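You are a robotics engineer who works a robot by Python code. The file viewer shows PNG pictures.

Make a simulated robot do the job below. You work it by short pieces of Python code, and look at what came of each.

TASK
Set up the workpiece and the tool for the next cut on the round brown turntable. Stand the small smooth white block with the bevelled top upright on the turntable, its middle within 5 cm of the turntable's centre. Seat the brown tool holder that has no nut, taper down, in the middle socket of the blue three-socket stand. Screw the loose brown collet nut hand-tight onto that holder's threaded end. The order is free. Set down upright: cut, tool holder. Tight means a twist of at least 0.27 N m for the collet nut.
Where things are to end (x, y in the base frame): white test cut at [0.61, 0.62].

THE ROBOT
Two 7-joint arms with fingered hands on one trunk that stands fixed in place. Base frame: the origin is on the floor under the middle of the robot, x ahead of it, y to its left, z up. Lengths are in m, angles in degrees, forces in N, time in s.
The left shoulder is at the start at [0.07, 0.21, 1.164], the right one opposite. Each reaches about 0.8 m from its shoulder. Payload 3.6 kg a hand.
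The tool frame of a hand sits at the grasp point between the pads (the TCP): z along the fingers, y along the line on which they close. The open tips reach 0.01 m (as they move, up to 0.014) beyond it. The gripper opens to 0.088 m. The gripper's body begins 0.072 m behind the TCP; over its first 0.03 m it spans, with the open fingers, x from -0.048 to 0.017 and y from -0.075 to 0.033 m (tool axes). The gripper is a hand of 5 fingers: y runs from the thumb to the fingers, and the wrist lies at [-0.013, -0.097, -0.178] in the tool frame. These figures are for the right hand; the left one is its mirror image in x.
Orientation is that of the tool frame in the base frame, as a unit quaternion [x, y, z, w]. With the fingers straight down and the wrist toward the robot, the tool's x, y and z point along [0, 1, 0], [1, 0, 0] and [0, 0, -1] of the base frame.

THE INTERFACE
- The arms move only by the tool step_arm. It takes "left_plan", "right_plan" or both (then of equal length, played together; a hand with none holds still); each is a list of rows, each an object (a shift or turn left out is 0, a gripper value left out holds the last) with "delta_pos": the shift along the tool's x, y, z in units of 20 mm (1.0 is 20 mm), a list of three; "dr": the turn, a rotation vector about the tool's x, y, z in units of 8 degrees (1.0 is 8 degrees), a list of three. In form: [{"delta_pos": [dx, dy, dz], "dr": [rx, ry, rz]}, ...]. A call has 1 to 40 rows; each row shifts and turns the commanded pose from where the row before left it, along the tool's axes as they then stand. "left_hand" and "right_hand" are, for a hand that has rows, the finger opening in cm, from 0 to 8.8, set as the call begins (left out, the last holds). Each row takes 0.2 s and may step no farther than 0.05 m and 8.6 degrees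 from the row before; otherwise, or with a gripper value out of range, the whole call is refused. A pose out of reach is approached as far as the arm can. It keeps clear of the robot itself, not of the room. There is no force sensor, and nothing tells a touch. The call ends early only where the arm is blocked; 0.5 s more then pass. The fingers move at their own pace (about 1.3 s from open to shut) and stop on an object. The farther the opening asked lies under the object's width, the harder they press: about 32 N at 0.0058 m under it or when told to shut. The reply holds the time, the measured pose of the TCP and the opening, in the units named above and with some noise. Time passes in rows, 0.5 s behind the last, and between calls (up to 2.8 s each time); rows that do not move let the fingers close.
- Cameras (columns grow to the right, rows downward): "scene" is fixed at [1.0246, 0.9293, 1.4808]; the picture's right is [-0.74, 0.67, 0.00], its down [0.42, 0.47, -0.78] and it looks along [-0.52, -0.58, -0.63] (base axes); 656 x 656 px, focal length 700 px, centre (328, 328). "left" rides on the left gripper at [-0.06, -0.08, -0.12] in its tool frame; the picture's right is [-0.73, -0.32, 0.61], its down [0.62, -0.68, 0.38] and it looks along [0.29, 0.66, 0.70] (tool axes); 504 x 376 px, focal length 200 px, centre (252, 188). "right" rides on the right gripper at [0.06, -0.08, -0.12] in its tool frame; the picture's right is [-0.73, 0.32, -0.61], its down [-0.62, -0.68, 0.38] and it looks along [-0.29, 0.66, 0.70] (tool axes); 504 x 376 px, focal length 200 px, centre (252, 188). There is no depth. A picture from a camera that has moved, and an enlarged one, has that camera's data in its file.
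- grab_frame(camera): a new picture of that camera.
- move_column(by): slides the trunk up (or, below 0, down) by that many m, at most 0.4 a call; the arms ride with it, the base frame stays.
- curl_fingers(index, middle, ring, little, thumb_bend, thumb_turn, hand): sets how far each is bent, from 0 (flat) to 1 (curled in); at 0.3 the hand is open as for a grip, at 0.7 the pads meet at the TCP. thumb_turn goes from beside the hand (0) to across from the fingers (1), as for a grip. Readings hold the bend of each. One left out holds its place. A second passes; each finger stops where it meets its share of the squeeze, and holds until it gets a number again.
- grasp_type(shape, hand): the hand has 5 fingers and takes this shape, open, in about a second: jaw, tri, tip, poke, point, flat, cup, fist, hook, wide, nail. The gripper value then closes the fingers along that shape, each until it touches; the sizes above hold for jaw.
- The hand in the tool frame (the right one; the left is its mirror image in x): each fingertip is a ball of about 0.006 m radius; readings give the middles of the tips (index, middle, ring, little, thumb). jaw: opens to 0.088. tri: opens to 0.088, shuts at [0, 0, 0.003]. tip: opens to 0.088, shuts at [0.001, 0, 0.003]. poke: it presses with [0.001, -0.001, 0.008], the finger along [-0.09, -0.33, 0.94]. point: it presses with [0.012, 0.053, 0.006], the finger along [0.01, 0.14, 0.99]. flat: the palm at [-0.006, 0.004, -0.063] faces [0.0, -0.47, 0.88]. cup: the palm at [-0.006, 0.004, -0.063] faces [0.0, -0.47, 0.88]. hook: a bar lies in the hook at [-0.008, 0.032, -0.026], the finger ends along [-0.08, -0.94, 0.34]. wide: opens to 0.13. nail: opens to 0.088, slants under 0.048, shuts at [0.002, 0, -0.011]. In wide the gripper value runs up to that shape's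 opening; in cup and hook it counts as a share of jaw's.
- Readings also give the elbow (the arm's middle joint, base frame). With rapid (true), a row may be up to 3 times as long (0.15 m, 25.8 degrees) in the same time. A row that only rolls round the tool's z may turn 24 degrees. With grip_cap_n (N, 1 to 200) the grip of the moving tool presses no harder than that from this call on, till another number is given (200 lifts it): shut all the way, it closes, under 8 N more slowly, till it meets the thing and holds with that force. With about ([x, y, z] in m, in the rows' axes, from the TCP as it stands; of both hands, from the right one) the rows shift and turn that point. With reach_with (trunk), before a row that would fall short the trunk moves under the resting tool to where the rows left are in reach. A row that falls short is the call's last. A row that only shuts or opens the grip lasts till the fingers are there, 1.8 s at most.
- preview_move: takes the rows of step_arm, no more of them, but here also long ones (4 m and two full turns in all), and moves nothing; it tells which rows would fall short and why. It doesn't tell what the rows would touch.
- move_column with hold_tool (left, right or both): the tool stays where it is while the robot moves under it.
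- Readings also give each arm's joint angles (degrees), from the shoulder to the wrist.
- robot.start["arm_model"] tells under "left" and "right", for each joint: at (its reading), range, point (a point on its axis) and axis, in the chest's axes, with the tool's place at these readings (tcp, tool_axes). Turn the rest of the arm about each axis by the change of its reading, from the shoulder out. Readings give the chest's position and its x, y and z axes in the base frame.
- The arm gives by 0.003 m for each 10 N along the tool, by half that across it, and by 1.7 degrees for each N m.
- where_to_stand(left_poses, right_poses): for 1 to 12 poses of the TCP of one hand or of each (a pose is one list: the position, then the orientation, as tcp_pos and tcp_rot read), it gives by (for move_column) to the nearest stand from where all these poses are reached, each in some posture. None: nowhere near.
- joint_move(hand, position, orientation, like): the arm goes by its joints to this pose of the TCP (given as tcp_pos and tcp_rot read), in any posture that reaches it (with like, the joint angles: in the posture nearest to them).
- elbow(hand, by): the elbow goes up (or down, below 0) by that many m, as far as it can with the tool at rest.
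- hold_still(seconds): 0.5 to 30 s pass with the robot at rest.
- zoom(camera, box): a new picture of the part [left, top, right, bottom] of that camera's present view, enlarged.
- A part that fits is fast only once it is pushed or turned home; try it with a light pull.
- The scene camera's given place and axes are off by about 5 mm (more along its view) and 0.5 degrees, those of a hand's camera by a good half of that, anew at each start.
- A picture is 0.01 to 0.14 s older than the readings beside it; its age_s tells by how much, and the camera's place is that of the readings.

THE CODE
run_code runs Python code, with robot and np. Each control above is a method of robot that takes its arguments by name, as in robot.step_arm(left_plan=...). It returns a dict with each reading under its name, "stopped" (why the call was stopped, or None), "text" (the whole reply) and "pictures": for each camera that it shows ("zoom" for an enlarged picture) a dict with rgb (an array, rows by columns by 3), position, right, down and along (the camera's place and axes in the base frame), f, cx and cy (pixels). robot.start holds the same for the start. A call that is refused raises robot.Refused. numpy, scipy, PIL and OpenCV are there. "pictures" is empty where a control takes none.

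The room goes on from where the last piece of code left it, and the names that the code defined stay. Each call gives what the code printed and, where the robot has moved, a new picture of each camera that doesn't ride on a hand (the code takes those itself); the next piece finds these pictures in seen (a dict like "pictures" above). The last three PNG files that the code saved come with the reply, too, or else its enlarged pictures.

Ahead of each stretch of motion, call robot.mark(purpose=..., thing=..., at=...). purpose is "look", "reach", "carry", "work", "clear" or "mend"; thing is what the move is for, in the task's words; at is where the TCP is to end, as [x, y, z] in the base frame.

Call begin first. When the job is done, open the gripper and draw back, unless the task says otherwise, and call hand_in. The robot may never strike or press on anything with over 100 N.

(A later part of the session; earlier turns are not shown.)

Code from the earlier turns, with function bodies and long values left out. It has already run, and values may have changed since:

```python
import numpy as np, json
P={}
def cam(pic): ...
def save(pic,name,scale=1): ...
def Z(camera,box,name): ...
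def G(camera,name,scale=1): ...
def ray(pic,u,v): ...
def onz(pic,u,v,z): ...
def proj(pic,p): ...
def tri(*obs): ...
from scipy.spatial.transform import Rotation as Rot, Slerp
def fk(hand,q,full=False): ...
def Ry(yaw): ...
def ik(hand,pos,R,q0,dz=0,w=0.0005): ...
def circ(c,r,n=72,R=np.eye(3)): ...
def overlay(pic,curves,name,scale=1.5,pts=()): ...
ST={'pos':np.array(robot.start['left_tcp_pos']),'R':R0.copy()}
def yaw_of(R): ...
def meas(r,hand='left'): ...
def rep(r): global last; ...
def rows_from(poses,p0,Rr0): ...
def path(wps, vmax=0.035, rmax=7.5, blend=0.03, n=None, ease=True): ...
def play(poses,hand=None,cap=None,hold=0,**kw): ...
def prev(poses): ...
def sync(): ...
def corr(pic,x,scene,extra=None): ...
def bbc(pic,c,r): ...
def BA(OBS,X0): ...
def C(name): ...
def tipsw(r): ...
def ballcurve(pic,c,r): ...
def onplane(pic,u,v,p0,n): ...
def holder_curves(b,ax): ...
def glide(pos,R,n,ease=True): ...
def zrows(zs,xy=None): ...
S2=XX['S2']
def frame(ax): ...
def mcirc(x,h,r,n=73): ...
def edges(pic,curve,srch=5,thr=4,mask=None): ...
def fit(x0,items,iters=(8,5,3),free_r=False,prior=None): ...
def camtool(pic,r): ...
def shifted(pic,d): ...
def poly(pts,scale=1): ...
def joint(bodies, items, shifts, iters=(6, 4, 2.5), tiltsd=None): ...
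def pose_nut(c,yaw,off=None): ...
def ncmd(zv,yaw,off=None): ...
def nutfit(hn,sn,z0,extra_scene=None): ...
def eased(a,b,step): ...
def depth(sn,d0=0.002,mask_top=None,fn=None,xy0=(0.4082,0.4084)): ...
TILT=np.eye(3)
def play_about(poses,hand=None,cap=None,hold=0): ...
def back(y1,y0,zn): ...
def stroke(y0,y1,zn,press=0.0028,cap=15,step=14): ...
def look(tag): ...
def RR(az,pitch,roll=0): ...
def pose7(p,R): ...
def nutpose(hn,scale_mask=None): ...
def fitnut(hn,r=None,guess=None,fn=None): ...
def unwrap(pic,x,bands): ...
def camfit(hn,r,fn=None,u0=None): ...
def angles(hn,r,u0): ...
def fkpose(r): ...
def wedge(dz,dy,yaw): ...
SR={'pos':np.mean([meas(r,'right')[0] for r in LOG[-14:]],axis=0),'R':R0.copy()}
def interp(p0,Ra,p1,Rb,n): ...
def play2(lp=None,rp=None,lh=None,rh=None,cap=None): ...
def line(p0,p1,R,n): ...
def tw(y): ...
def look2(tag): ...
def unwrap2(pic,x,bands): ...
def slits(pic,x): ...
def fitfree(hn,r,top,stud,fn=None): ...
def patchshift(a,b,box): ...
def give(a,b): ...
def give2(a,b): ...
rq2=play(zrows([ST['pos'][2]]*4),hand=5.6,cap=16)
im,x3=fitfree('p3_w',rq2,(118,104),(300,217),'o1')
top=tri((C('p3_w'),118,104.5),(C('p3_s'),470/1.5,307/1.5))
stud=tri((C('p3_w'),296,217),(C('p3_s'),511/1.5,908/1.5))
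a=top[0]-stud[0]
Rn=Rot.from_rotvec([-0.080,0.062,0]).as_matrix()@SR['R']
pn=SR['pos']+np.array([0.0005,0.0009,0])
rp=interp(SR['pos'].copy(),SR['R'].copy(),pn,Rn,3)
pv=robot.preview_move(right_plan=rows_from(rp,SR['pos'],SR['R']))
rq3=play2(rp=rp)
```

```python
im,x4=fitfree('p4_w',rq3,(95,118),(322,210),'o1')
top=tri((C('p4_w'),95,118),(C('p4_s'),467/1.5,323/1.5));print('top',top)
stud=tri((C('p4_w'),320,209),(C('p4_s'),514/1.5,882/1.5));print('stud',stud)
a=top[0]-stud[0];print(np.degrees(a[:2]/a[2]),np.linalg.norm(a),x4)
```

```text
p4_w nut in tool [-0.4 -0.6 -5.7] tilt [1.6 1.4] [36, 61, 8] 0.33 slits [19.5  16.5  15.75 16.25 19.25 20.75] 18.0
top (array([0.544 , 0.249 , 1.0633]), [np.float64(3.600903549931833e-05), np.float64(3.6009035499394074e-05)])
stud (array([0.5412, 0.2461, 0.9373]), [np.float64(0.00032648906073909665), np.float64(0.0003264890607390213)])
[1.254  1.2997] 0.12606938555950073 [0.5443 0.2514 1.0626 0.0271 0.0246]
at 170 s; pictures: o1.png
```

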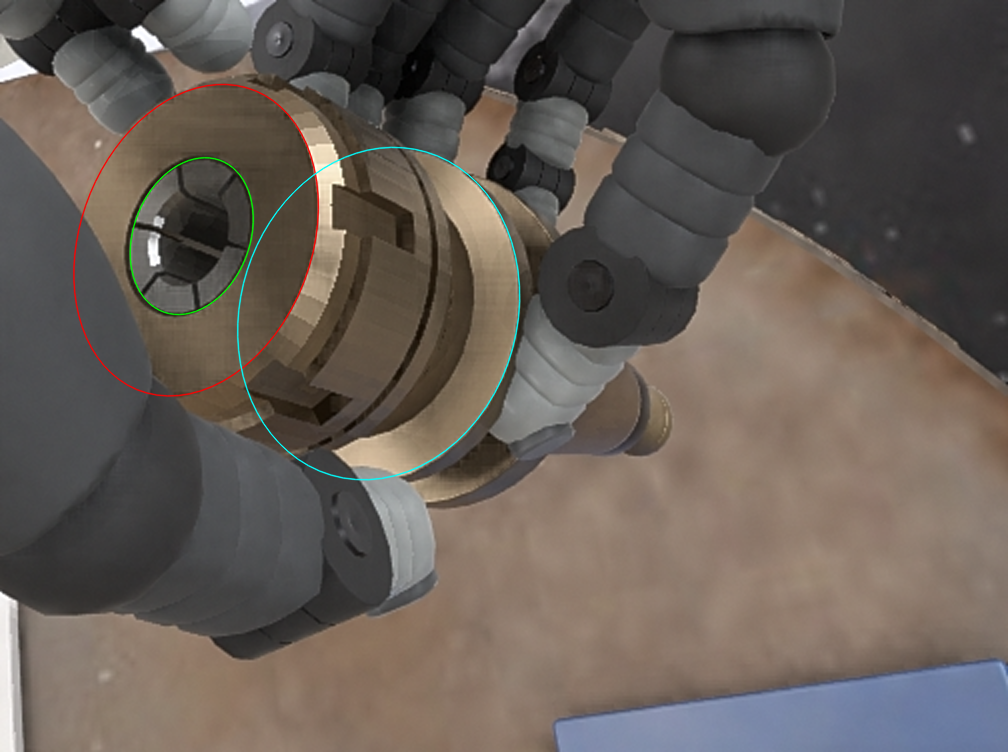

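```python
robot.mark(purpose='reach',thing='tool holder (by its nut)',at=[0.547,0.249,1.055])
pt=ST['pos']+ST['R']@np.array([0.0,0.0012,0.0012])
rq4=play([(pt,ST['R'].copy())],hand=0,cap=16,hold=8)
print(rq4['left_fingertips'],rq4['right_tcp_pos'],rq4['right_grip_width'])
look2('p5')
```

```text
t 172.6 stop None pos [0.5452 0.2498 1.0555] err mm [-2.5  0.6  0.6] yaw -26.82 roterr [0.   0.   0.18] w 0.0307
   q [90.5, 64.4, -99.3, 106.5, 74.5, -46.1, 21.5] chest [0.0042, 0.0024, 1.2842] bend [0.56, 0.57, 0.99, 1.0, 0.55, 1.0]
[[-0.0072, 0.0198, 0.0034], [0.0076, 0.0212, 0.0035], [0.0206, -0.0057, -0.0527], [0.0296, -0.0068, -0.0568], [0.0006, -0.026, 0.0033]] [0.5409, 0.2478, 1.0204] 0.0268
at 173 s; pictures: scene, p5_s.png, p5_r.png, p5_w.png
```

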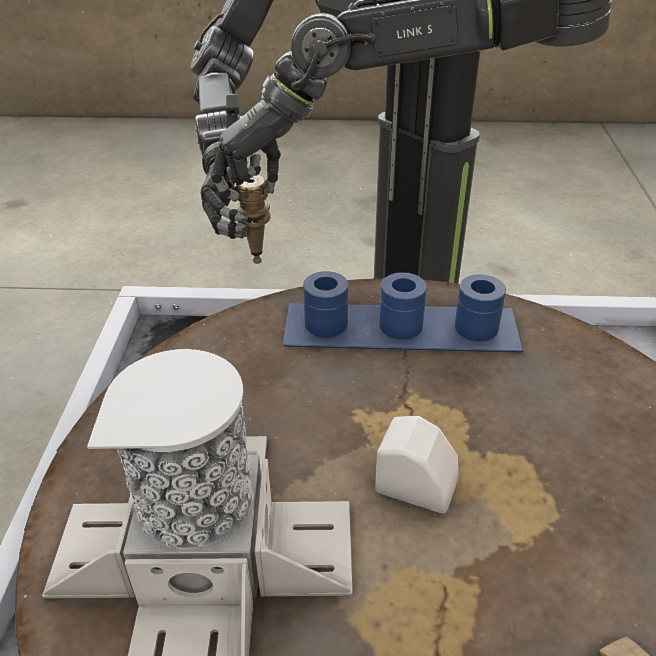

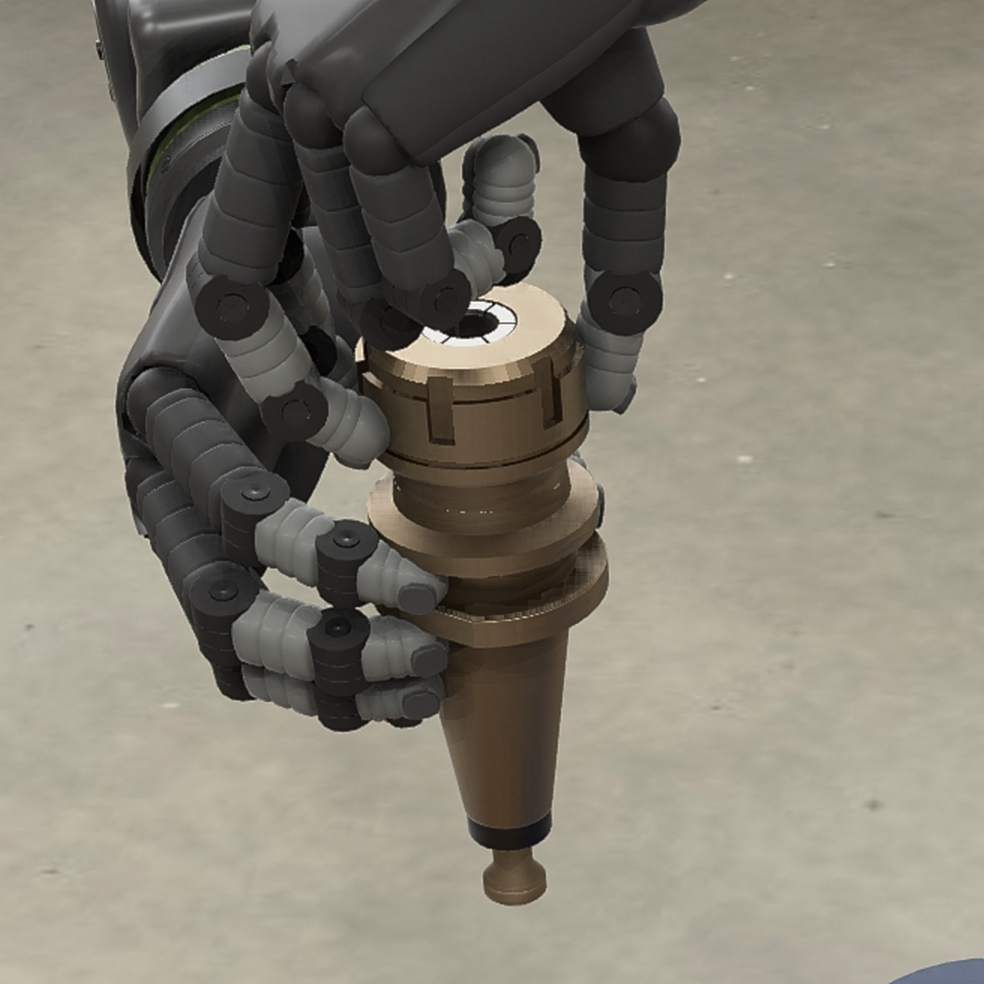

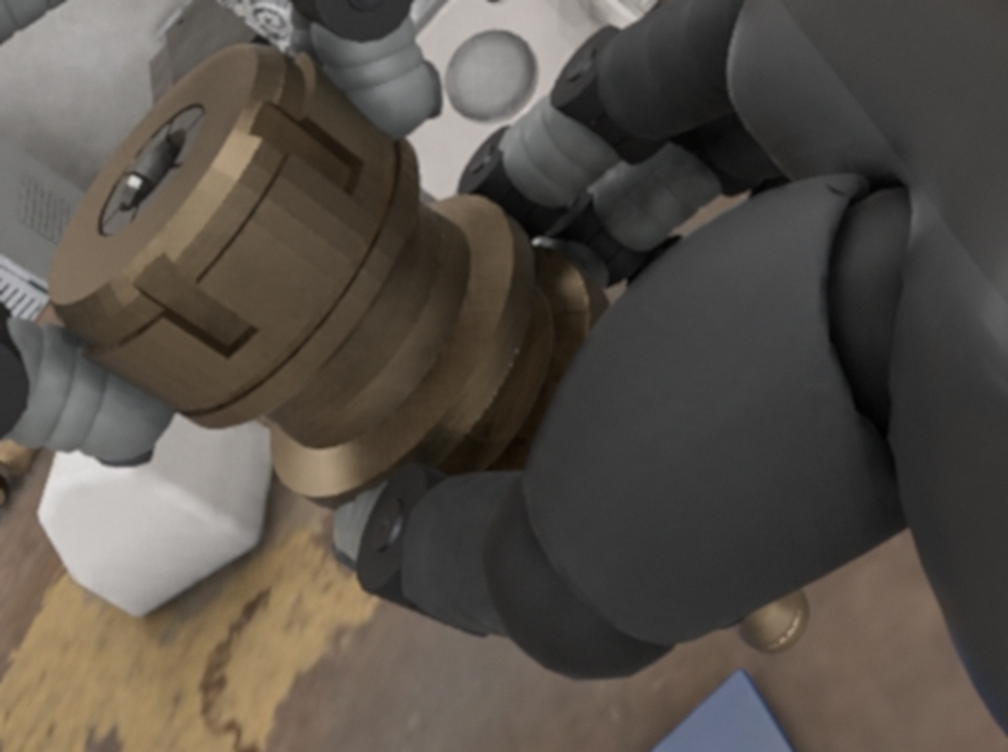

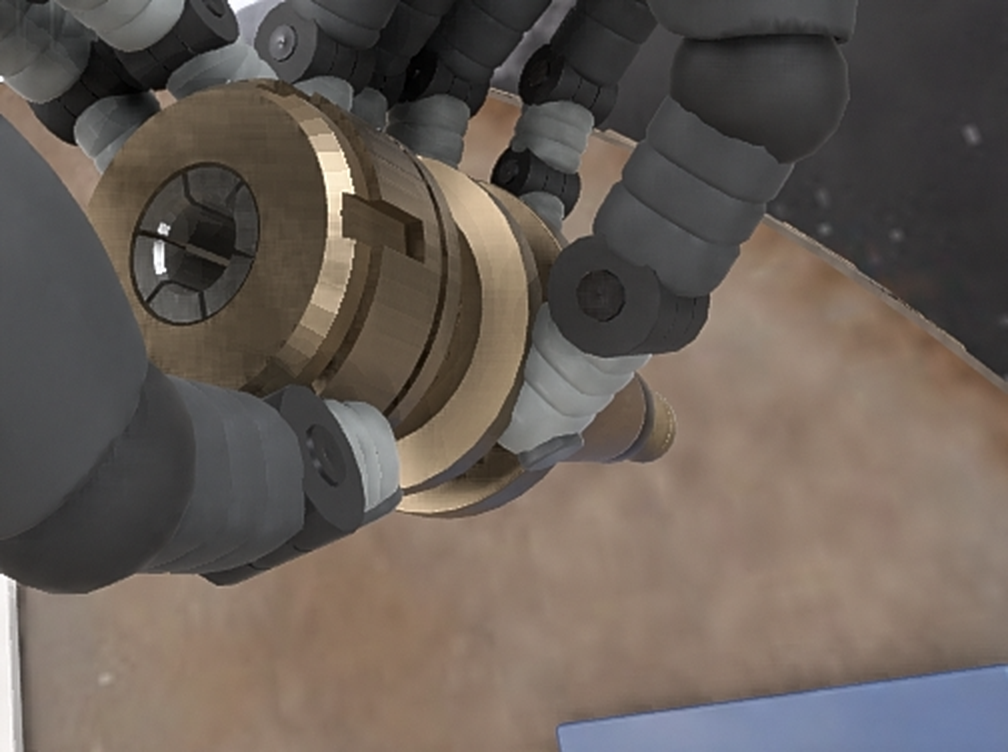

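```python
im,x5=fitfree('p5_w',rq4,(98,122),(324,213),'o1')
p,R=meas(rq4);off=R.T@(x5[:3]-p)
assert -0.004<off[0]<0.002, off
robot.mark(purpose='clear',thing='tool holder (right hand lets go)',at=[0.555,0.10,1.035])
p0=SR['pos'].copy();pe=np.array([0.555,0.10,1.035]);R0=SR['R'].copy()
rp=[(p0,R0)]*3+line(p0,pe,R0,9)
pv=robot.preview_move(right_plan=rows_from(rp,SR['pos'],SR['R']));print(pv['text'][:300])
assert pv['text'].startswith('every row')
rq5=play2(rp=rp,rh=7.5)
look2('p6')
```

```text
p5_w nut in tool [-1.7 -2.7 -7.5] tilt [0.6 1.4] [38, 61, 10] 0.4 slits [20.   17.25 15.75 15.5  18.5  20.  ] 17.833333333333332
every row is in reach
right fingertips at the last pose, as now bent (base frame): [[0.576, 0.106, 1.037], [0.576, 0.103, 1.022], [0.574, 0.098, 1.009], [0.567, 0.085, 0.999], [0.537, 0.1, 1.036]]
t 177.1 stop None pos [0.5457 0.2501 1.0547] err mm [-2.   0.9 -0.2] yaw -26.81 roterr [0.1  0.06 0.18] w 0.0309
   q [90.3, 64.4, -99.4, 106.4, 74.4, -45.8, 21.4] chest [0.005, 0.0006, 1.2848] bend [0.56, 0.57, 1.0, 1.0, 0.55, 1.0]
   R pos [0.554  0.0994 1.0375] err [-1.  -0.6  2.5] roterr [-0.33 -0.08  0.11] w 0.0743 q [49.4, 25.6, -72.9, 87.4, -120.8, 7.1, -94.1] bend [0.36, 0.36, 0.36, 0.36, 0.37, 0.98]
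   tips L [[-0.0076, 0.0212, 0.0042], [0.0076, 0.0212, 0.0035]] [0.0015, -0.0258, 0.0025] R [[0.005, 0.0433, 0.0026], [-0.0084, 0.0445, 0.0033], [-0.024, 0.044, -0.0007], [-0.036, 0.0428, -0.0142], [-0.0005, -0.0445, 0.0025]]
at 177 s; pictures: scene, p6_s.png, p6_r.png, p6_w.png
```

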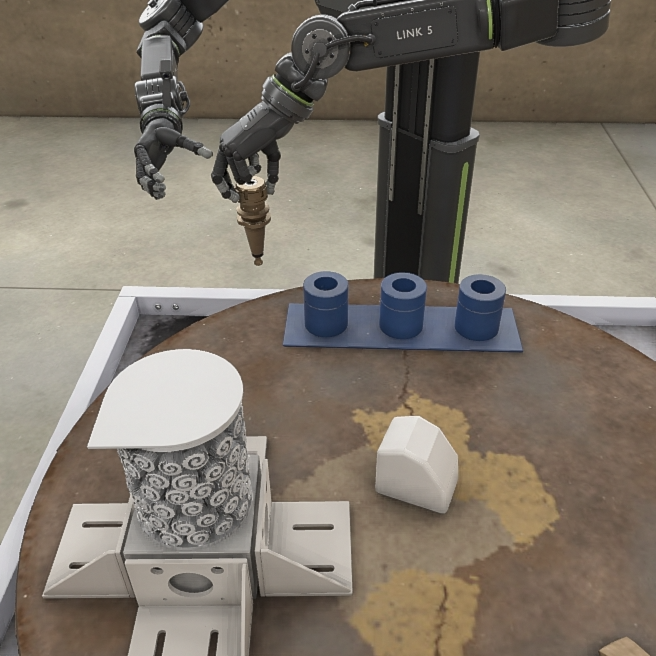

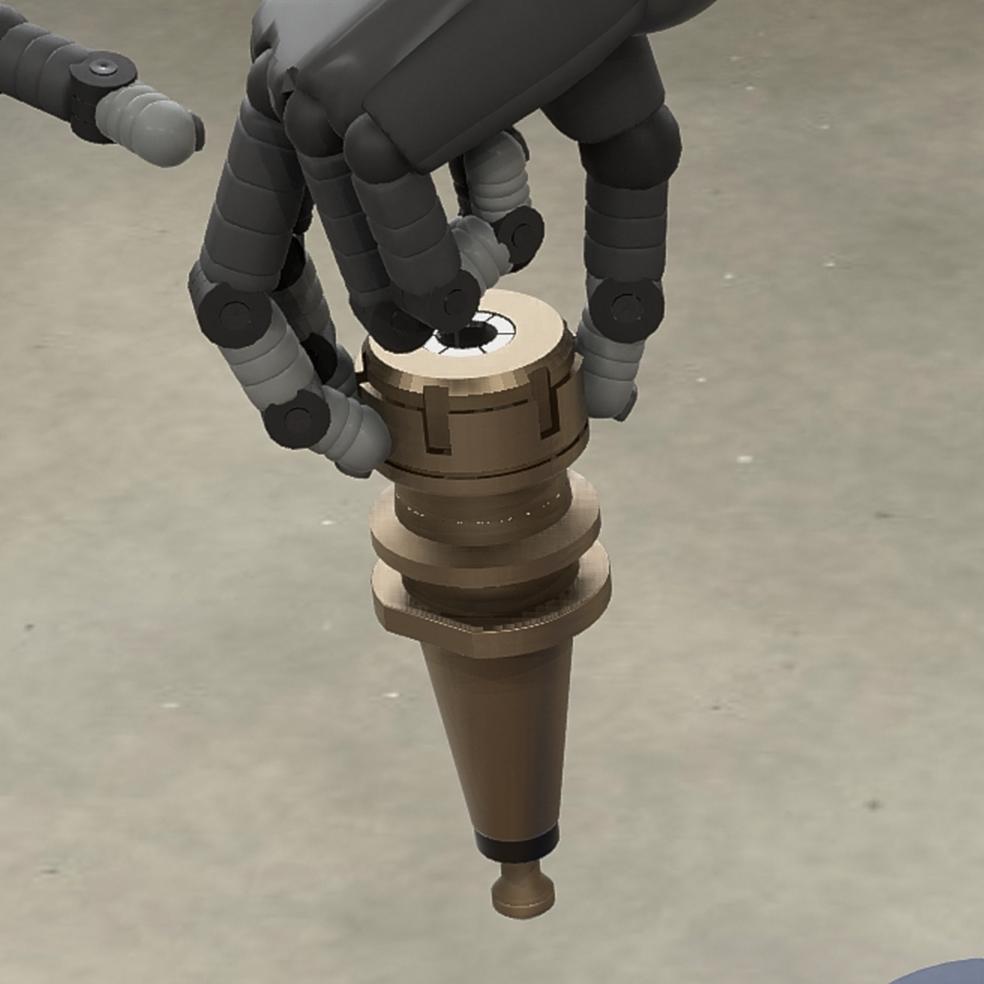

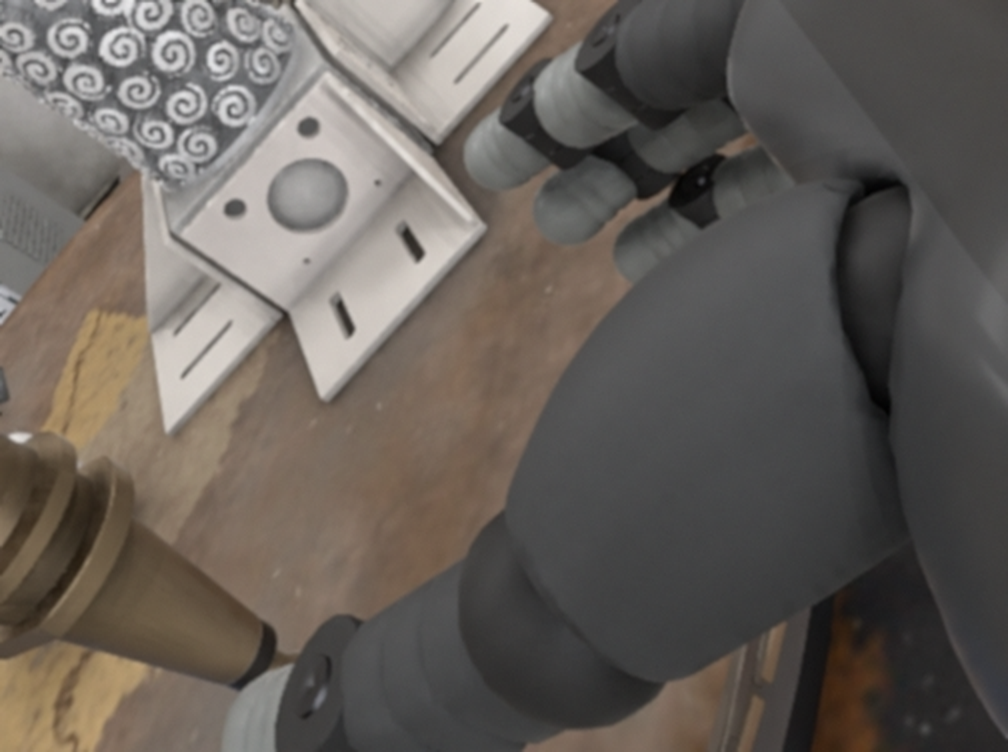

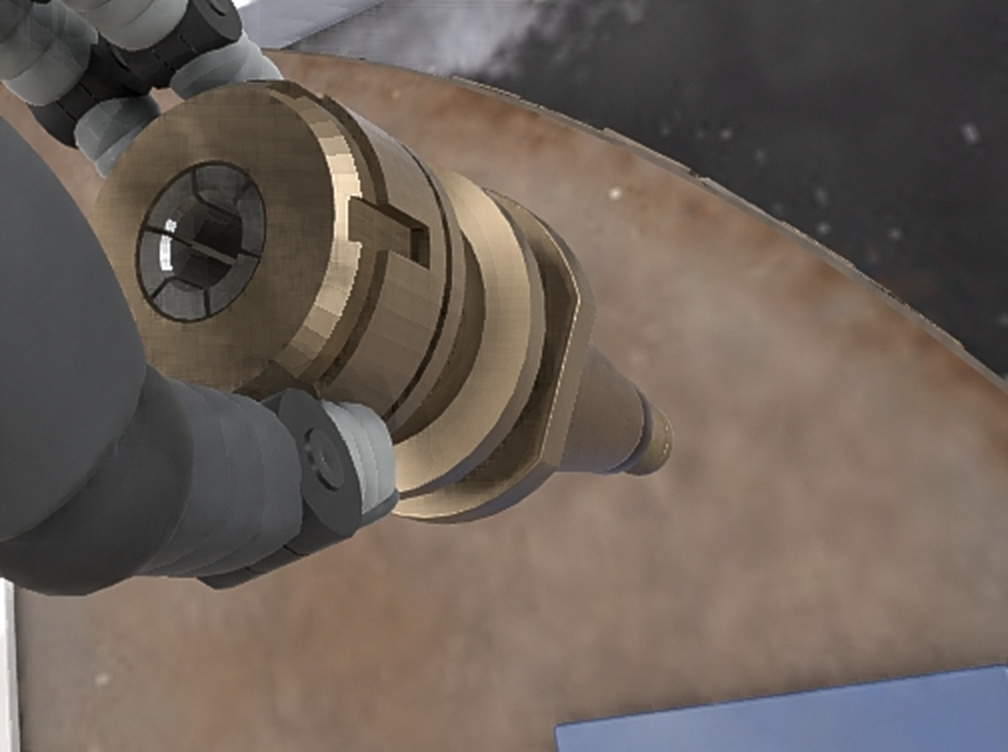

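```python
im,x6=fitfree('p6_w',rq5,(101,121),(322,219),None)
pf,Rf=ncmd(0.972,-27.0)
print(pf)
robot.mark(purpose='carry',thing='tool holder',at=[float(v) for v in np.round(pf,3)])
ps=path([([0.52,0.281,1.064],-27),([pf[0],pf[1],1.064],-27),([pf[0],pf[1],1.005],-27)],vmax=0.016,blend=0.018)
print(len(ps),np.round([q[0] for q in ps],3))
pv=robot.preview_move(left_plan=rows_from(ps,ST['pos'],ST['R']));print(pv['text'][:200])
assert pv['text'].startswith('every row')
```

```text
p6_w nut in tool [-2.5 -3.1 -8. ] tilt [ 0.9 -0.8] [38, 66, 10] 0.54 slits [17.25 17.5  17.25 15.5  16.5  16.5 ] 16.75
[0.4156 0.4167 0.9705]
20 [[0.544 0.253 1.056]
 [0.538 0.26  1.058]
 [0.528 0.272 1.061]
 [0.518 0.283 1.063]
 [0.509 0.295 1.064]
 [0.5   0.307 1.064]
 [0.491 0.319 1.064]
 [0.481 0.331 1.064]
 [0.472 0.343 1.064]
 [0.463 0.356 1.064]
 [0.453 0.368 1.064]
 [0.444 0.38  1.064]
 [0.435 0.392 1.064]
 [0.426 0.404 1.064]
 [0.417 0.414 1.058]
 [0.416 0.417 1.043]
 [0.416 0.417 1.028]
 [0.416 0.417 1.016]
 [0.416 0.417 1.009]
 [0.416 0.417 1.005]]
left hand would fall short: row 1, 2, 3, 4, 5, 6, 7, 8, 9, 10, 11, 12, 13, 14, 15, 16, 17, 18, 19, 20 (row 1: joint 3, 6 at its end (1 is at the shoulder); short by 0.003 m and 18.0 degrees; another p
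Traceback (most recent call last):
  File "code99", line 8, in <module>
    assert pv['text'].startswith('every row')
           ~~~~~~~~~~~~~~~~~~~~~^^^^^^^^^^^^^
AssertionError
at 177 s; pictures: scene
```

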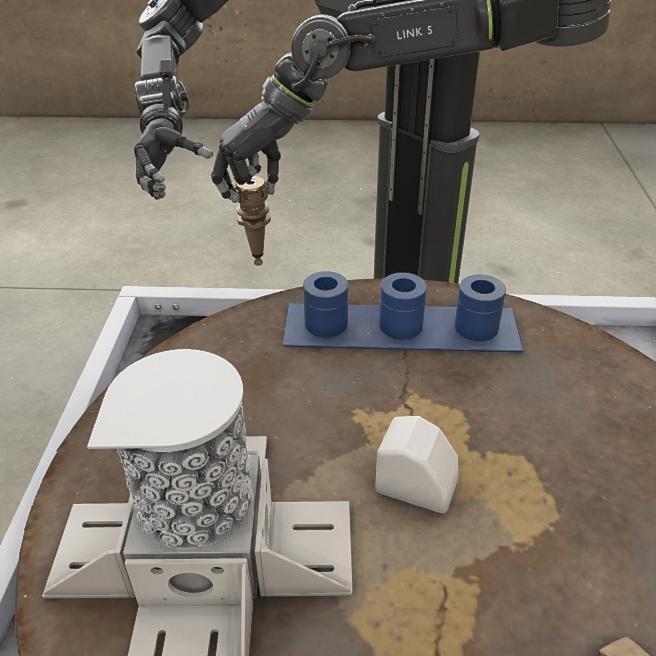

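```python
R0=np.array([[0,1,0],[1,0,0],[0,0,-1.]])
print(np.abs(Ry(-27)-ST['R']).max(),TILT)
pf,Rf=ncmd(0.972,-27.0)
print(pf)
ps=path([([0.52,0.281,1.064],-27),([pf[0],pf[1],1.064],-27),([pf[0],pf[1],1.005],-27)],vmax=0.016,blend=0.018)
print(len(ps),np.round([q[0] for q in ps],3))
rows_=rows_from(ps,ST['pos'],ST['R']);print(np.abs([r_['dr'] for r_ in rows_]).max())
pv=robot.preview_move(left_plan=rows_);print(pv['text'][:200])
```

```text
0.0 [[1. 0. 0.]
 [0. 1. 0.]
 [0. 0. 1.]]
[0.4128 0.4096 0.9644]
20 [[0.544 0.253 1.056]
 [0.538 0.26  1.058]
 [0.528 0.271 1.061]
 [0.519 0.283 1.063]
 [0.509 0.294 1.064]
 [0.499 0.306 1.064]
 [0.49  0.317 1.064]
 [0.48  0.329 1.064]
 [0.471 0.34  1.064]
 [0.461 0.352 1.064]
 [0.451 0.363 1.064]
 [0.442 0.375 1.064]
 [0.432 0.386 1.064]
 [0.423 0.398 1.064]
 [0.415 0.408 1.057]
 [0.413 0.41  1.043]
 [0.413 0.41  1.028]
 [0.413 0.41  1.016]
 [0.413 0.41  1.009]
 [0.413 0.41  1.005]]
3.759031033240854e-16
every row is in reach
left fingertips at the last pose, as now bent (base frame): [[0.427, 0.393, 1.002], [0.434, 0.407, 1.003], [0.417, 0.43, 1.061], [0.421, 0.439, 1.065], [0.389, 0.422, 1.004]]
at 177 s; pictures: scene
```

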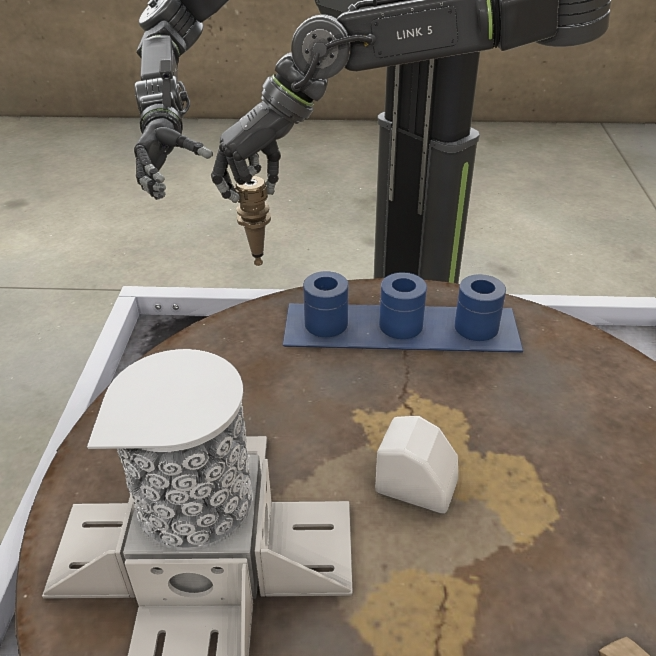

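```python
robot.mark(purpose='carry',thing='tool holder',at=[float(v) for v in np.round(pf,3)])
Rk=Ry(-27)
tail=[[0.4165,0.4052,1.062],[0.4135,0.4088,1.056]]+[[pf[0],pf[1],z] for z in (1.047,1.037,1.027,1.017,1.009,1.004)]
ps2=ps[:14]+[(np.array(q),Rk) for q in tail]
rq6=play(ps2)
print(rq6['left_fingertips'])
look('p7')
```

```text
t 182.7 stop None pos [0.4109 0.4089 1.0051] err mm [-1.9 -0.7  1.1] yaw -26.81 roterr [0.1  0.06 0.18] w 0.0292
   q [83.0, 97.7, -102.7, 114.4, 91.5, -35.3, -14.8] chest [0.0037, 0.0037, 1.2845] bend [0.57, 0.58, 1.0, 1.0, 0.57, 1.0]
[[-0.0069, 0.0195, 0.0037], [0.0074, 0.0192, 0.0028], [0.0212, -0.004, -0.0546], [0.031, -0.0047, -0.0592], [0.0007, -0.0258, 0.0029]]
at 183 s; pictures: scene, p7_w.png, p7_s.png
```

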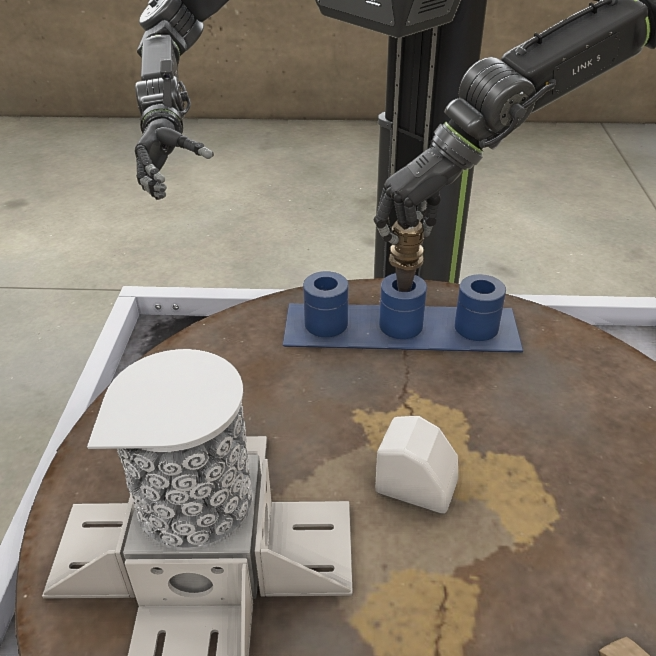

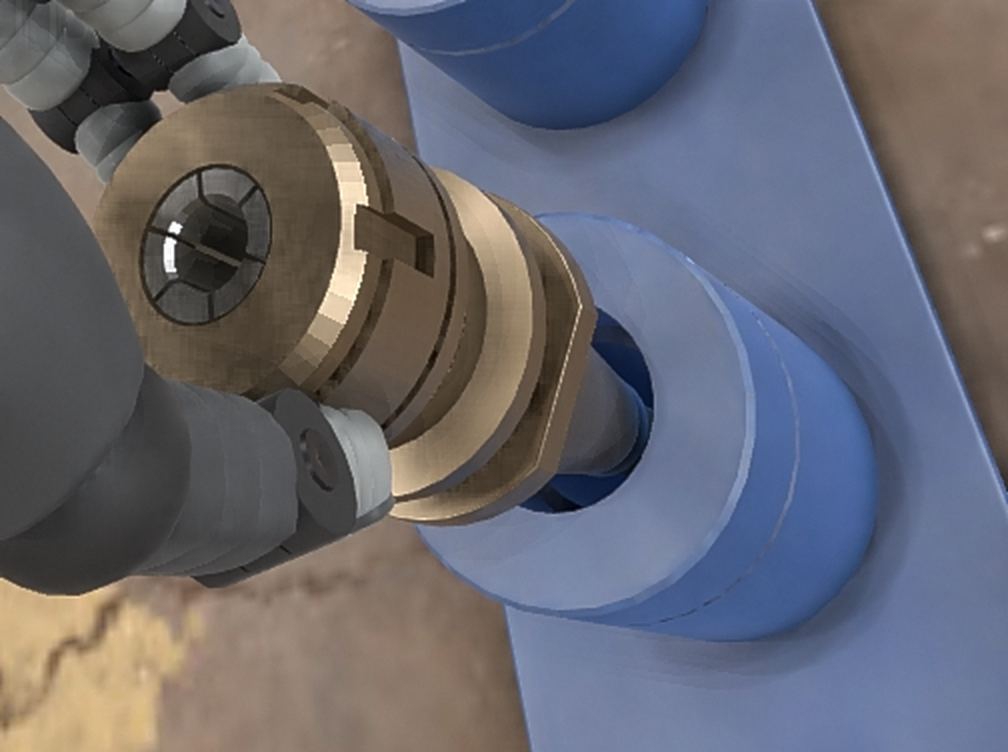

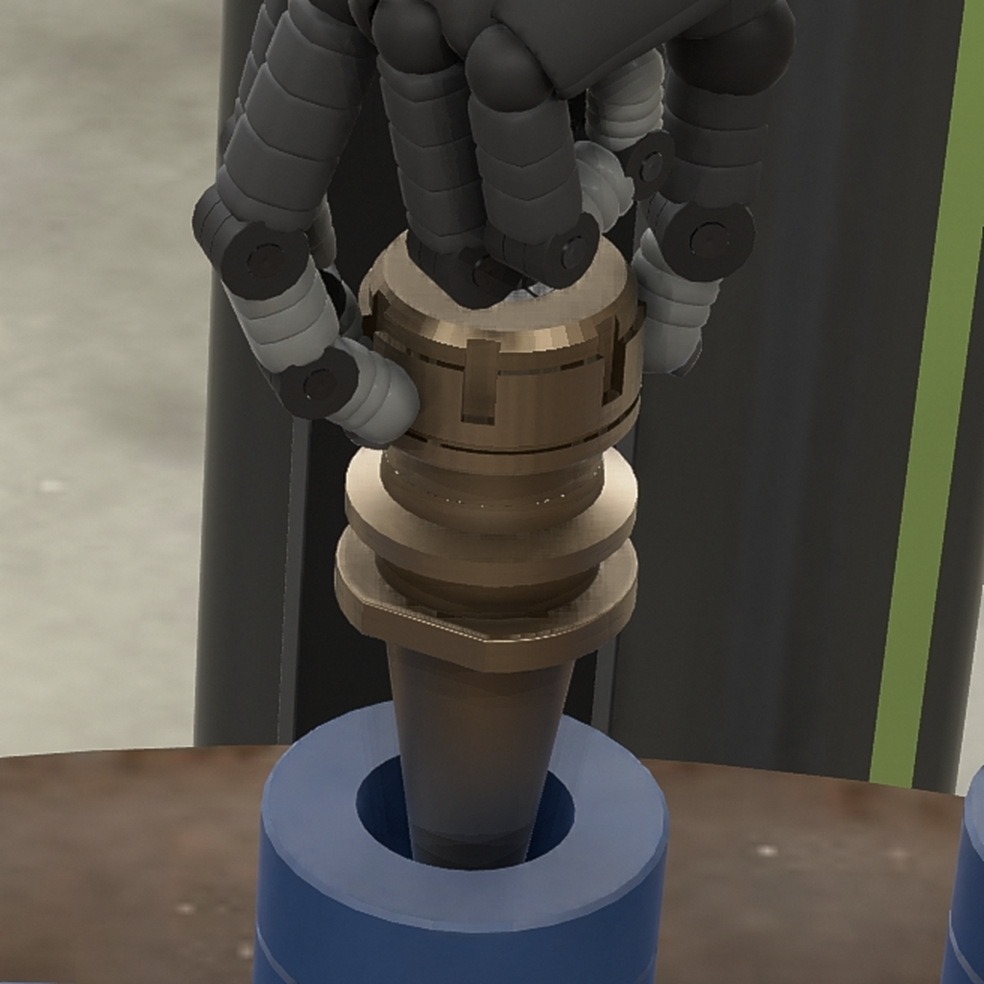

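```python
im,x7=fitfree('p7_w',rq6,(103,122),(322,221),None)
print(x7)
pic=C('p7_s')
for nm,(u,v),z in [('flange',(491,495),x7[2]-0.0374),('socket',(465,808),0.9157),('taper',(472,808),0.9157)]:
    print(nm,onz(pic,u/1.5,v/1.5,z))
# two-view fit of the upper flange and the nut
pw=C('p7_w')
its=[(pw,0,0.018,lambda uu,vv:vv<165 and uu>45),(pw,-0.0003,0.0091,None),(pw,-0.0374,0.022,lambda uu,vv:uu>255 and vv<190),(pic,-0.0374,0.022,lambda uu,vv:vv>325),(pic,0,0.018,lambda uu,vv:vv>190)]
xx,_,n_,e_=fit(x7,its,iters=(8,5,3,2),prior=(x7,np.array([0.005,0.005,0.003,0.01,0.01])))
print(xx,np.degrees(xx[3:]),n_,e_,'flange bottom xy',xx[:2]-xx[3:]*0.056)
overlay(pic,[mcirc(xx,0,0.018),mcirc(xx,-0.0374,0.022),circ(np.array(S2),0.017,73,np.eye(3))],'o1',1.5)
```

```text
p7_w nut in tool [-2.7 -3.6 -7.2] tilt [ 0.4 -0.9] [38, 68, 10] 0.45 slits [14.25 14.25 15.5  15.75 16.5  15.5 ] 15.291666666666666
[ 0.4065  0.4081  1.0123  0.007  -0.0152]
flange [0.411  0.4108 0.9749]
socket [0.4095 0.4091 0.9157]
taper [0.4087 0.4098 0.9157]
[ 0.4071  0.4091  1.0109  0.0073 -0.0215] [ 0.4208 -1.231 ] [36, 67, 10, 8, 17] 0.47105212818258185 flange bottom xy [0.4067 0.4103]
at 183 s; pictures: o1.png
```

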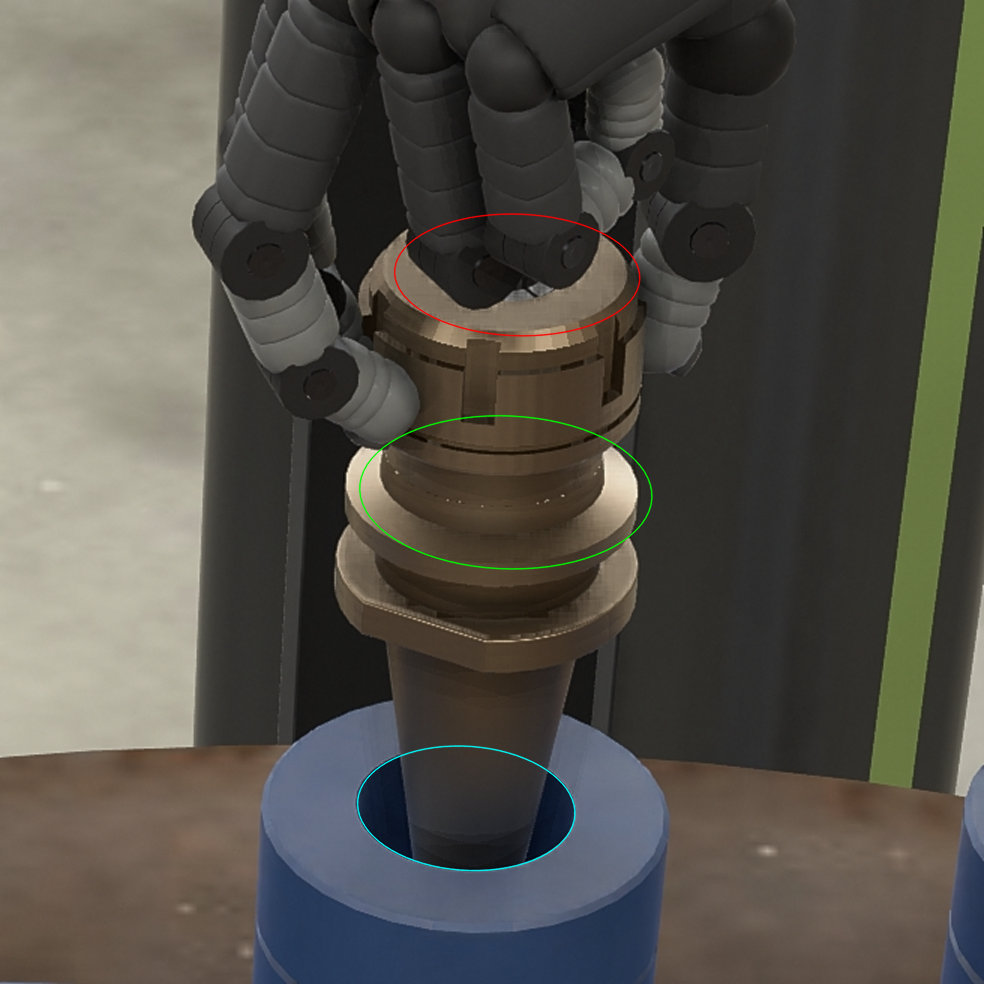

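```python
xy=ST['pos'][:2]+np.array([0.0008,-0.0002])
rq7=play(zrows([0.999,0.991,0.982,0.975,0.970,0.9665,0.964,0.962,0.9605],xy),hold=1)
print(rq7['left_fingertips'])
look('p8')
depth('p8_s',0.0005,None,'o1')
```

```text
t 184.7 stop None pos [0.4132 0.4085 0.9649] err mm [-0.4 -0.9  4.4] yaw -26.82 roterr [ 0.06 -0.1   0.18] w 0.0294
   q [78.7, 94.2, -106.3, 110.8, 90.5, -27.5, -15.7] chest [0.002, 0.0021, 1.2853] bend [0.57, 0.58, 1.0, 1.0, 0.57, 1.0]
[[-0.0069, 0.0196, 0.0034], [0.0074, 0.0192, 0.0028], [0.0212, -0.004, -0.0546], [0.031, -0.0047, -0.0592], [0.0007, -0.0258, 0.0029]]
p8_s axis [0.409  0.4077] nut top over collet top mm 0.5 [31, 30, 55] 0.27
at 185 s; pictures: scene, p8_w.png, p8_s.png, o1.png
```

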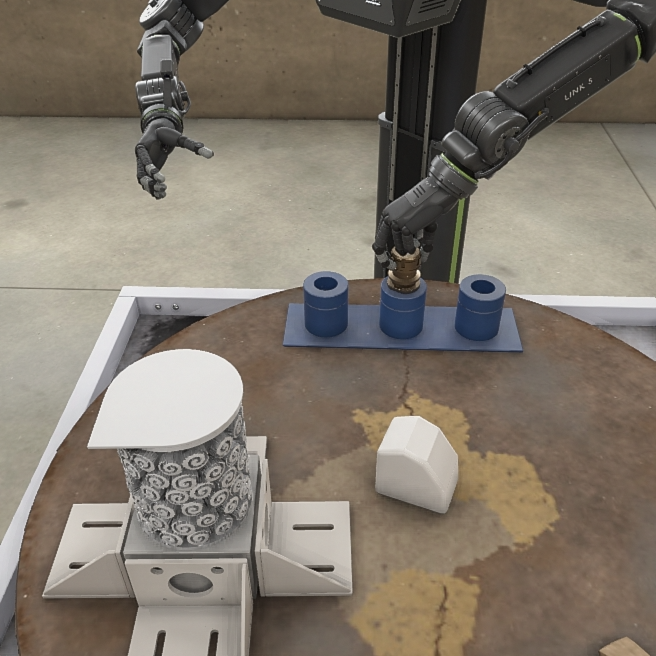

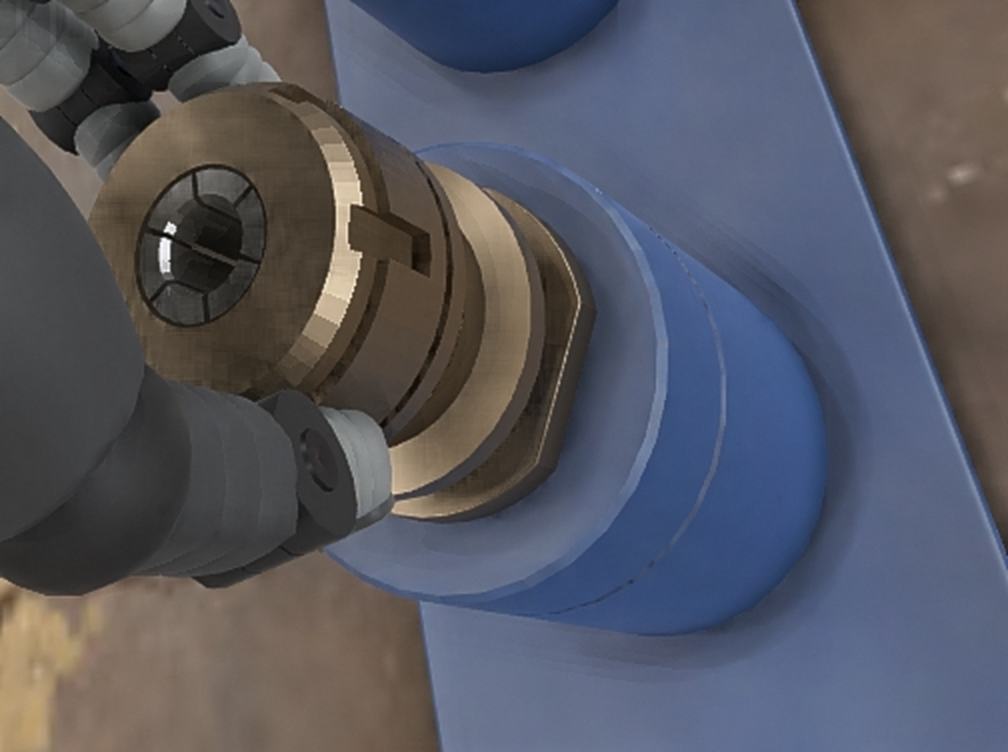

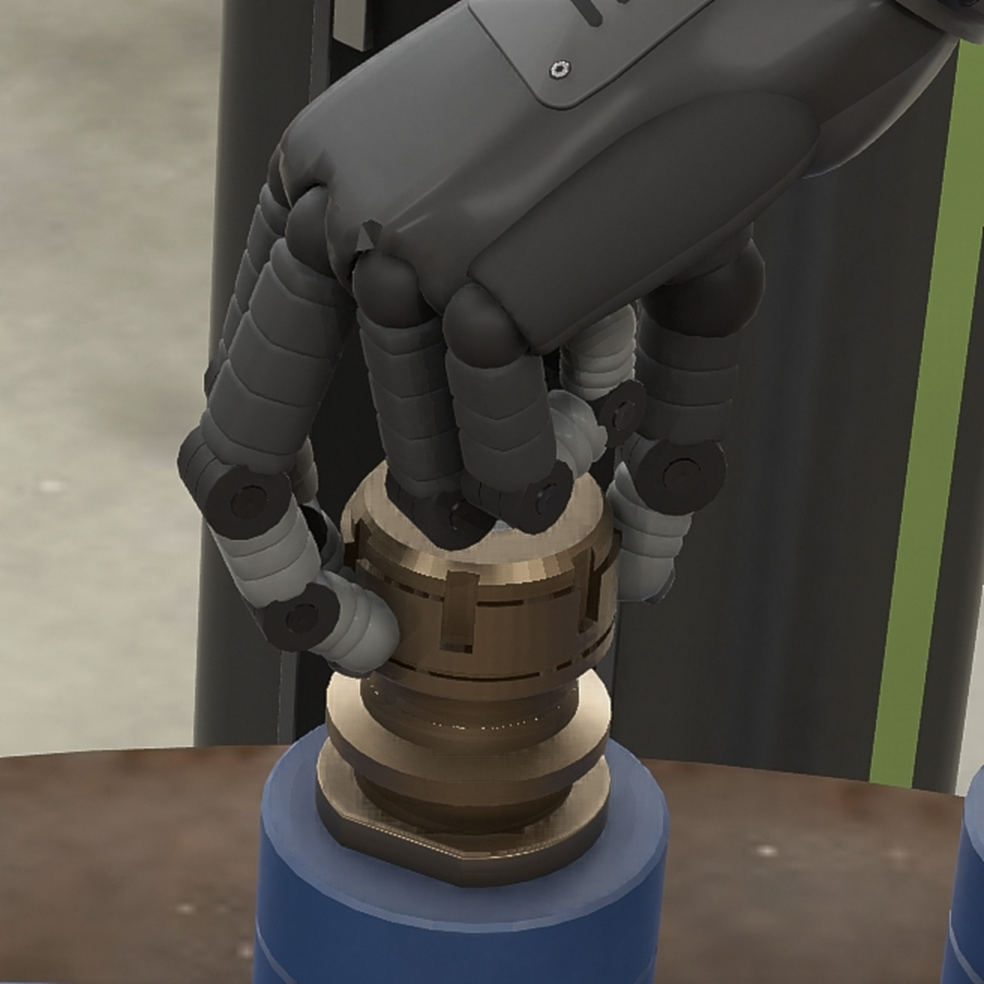

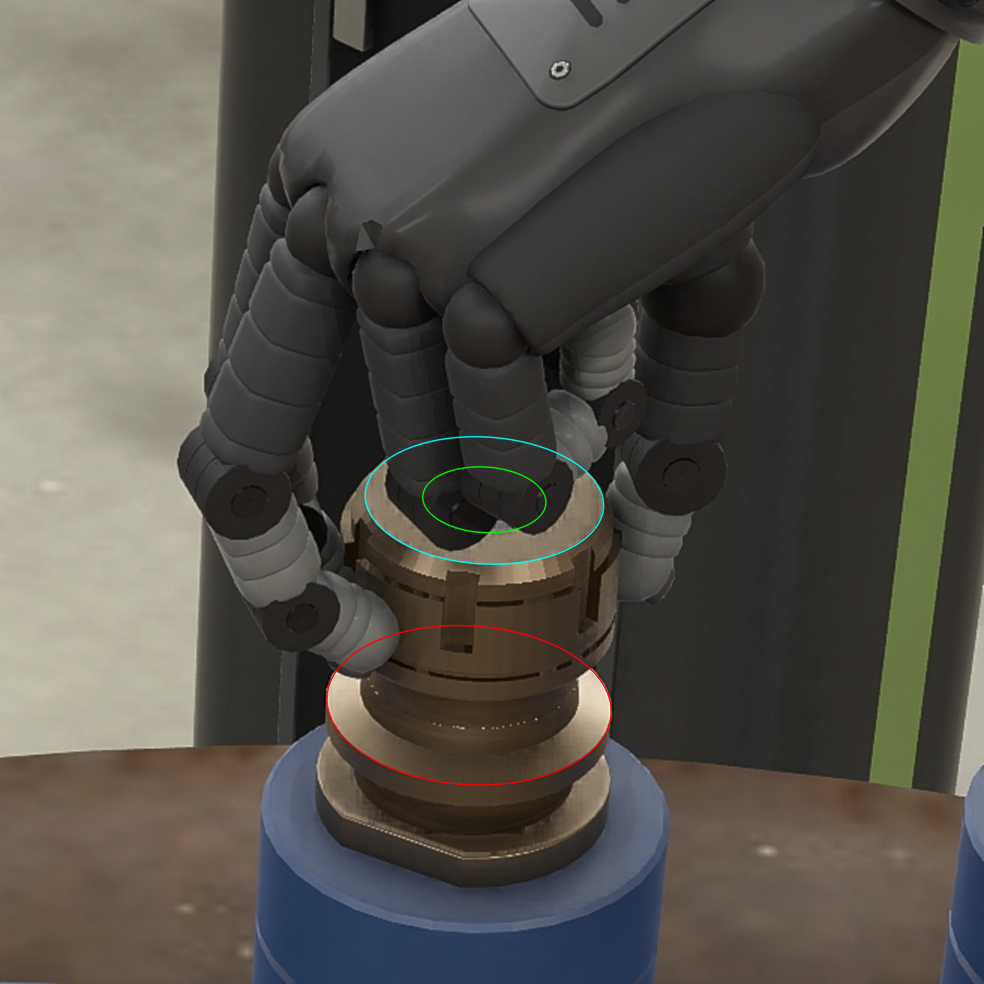

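```python
robot.mark(purpose='clear',thing='tool holder',at=[0.40,0.37,1.12])
xy=ST['pos'][:2].copy()
pre=zrows([0.9625,0.964,0.964,0.964],xy)
sv=dict(pos=ST['pos'].copy(),R=ST['R'].copy())
ST['pos']=pre[-1][0].copy()
up=path([([xy[0],xy[1],1.04],-27),([0.40,0.37,1.12],-27)],vmax=0.028,blend=0.03)
ST['pos']=sv['pos']
ps=pre+up
pv=robot.preview_move(left_plan=rows_from(ps,ST['pos'],ST['R']));print(pv['text'][:120],len(ps))
assert pv['text'].startswith('every row')
rq8=play(ps,hand=7.0)
Z('scene',[352,195,462,305],'q1_s');save(P['q1_s'],'q1_s.png',1.5)
depth('q1_s',0.0005,None,'o1')
Z('scene',[250,200,560,530],'q1_b')
```

```text
every row is in reach
left fingertips at the last pose, as now bent (base frame): [[0.413, 0.354, 1.118], [0.42, 0.368,  13
t 187.7 stop None pos [0.3983 0.3695 1.1209] err mm [-1.7 -0.5  0.9] yaw -26.81 roterr [0.1  0.06 0.18] w 0.0724
   q [94.4, 101.5, -91.0, 125.9, 92.8, -56.2, -2.9] chest [0.0026, 0.0002, 1.2867] bend [0.38, 0.38, 0.95, 0.96, 0.37, 0.98]
q1_s axis [0.409  0.4077] nut top over collet top mm 0.55 [34, 65, 71] 0.24
at 188 s; pictures: scene, q1_s.png, o1.png, q1_b.png
```

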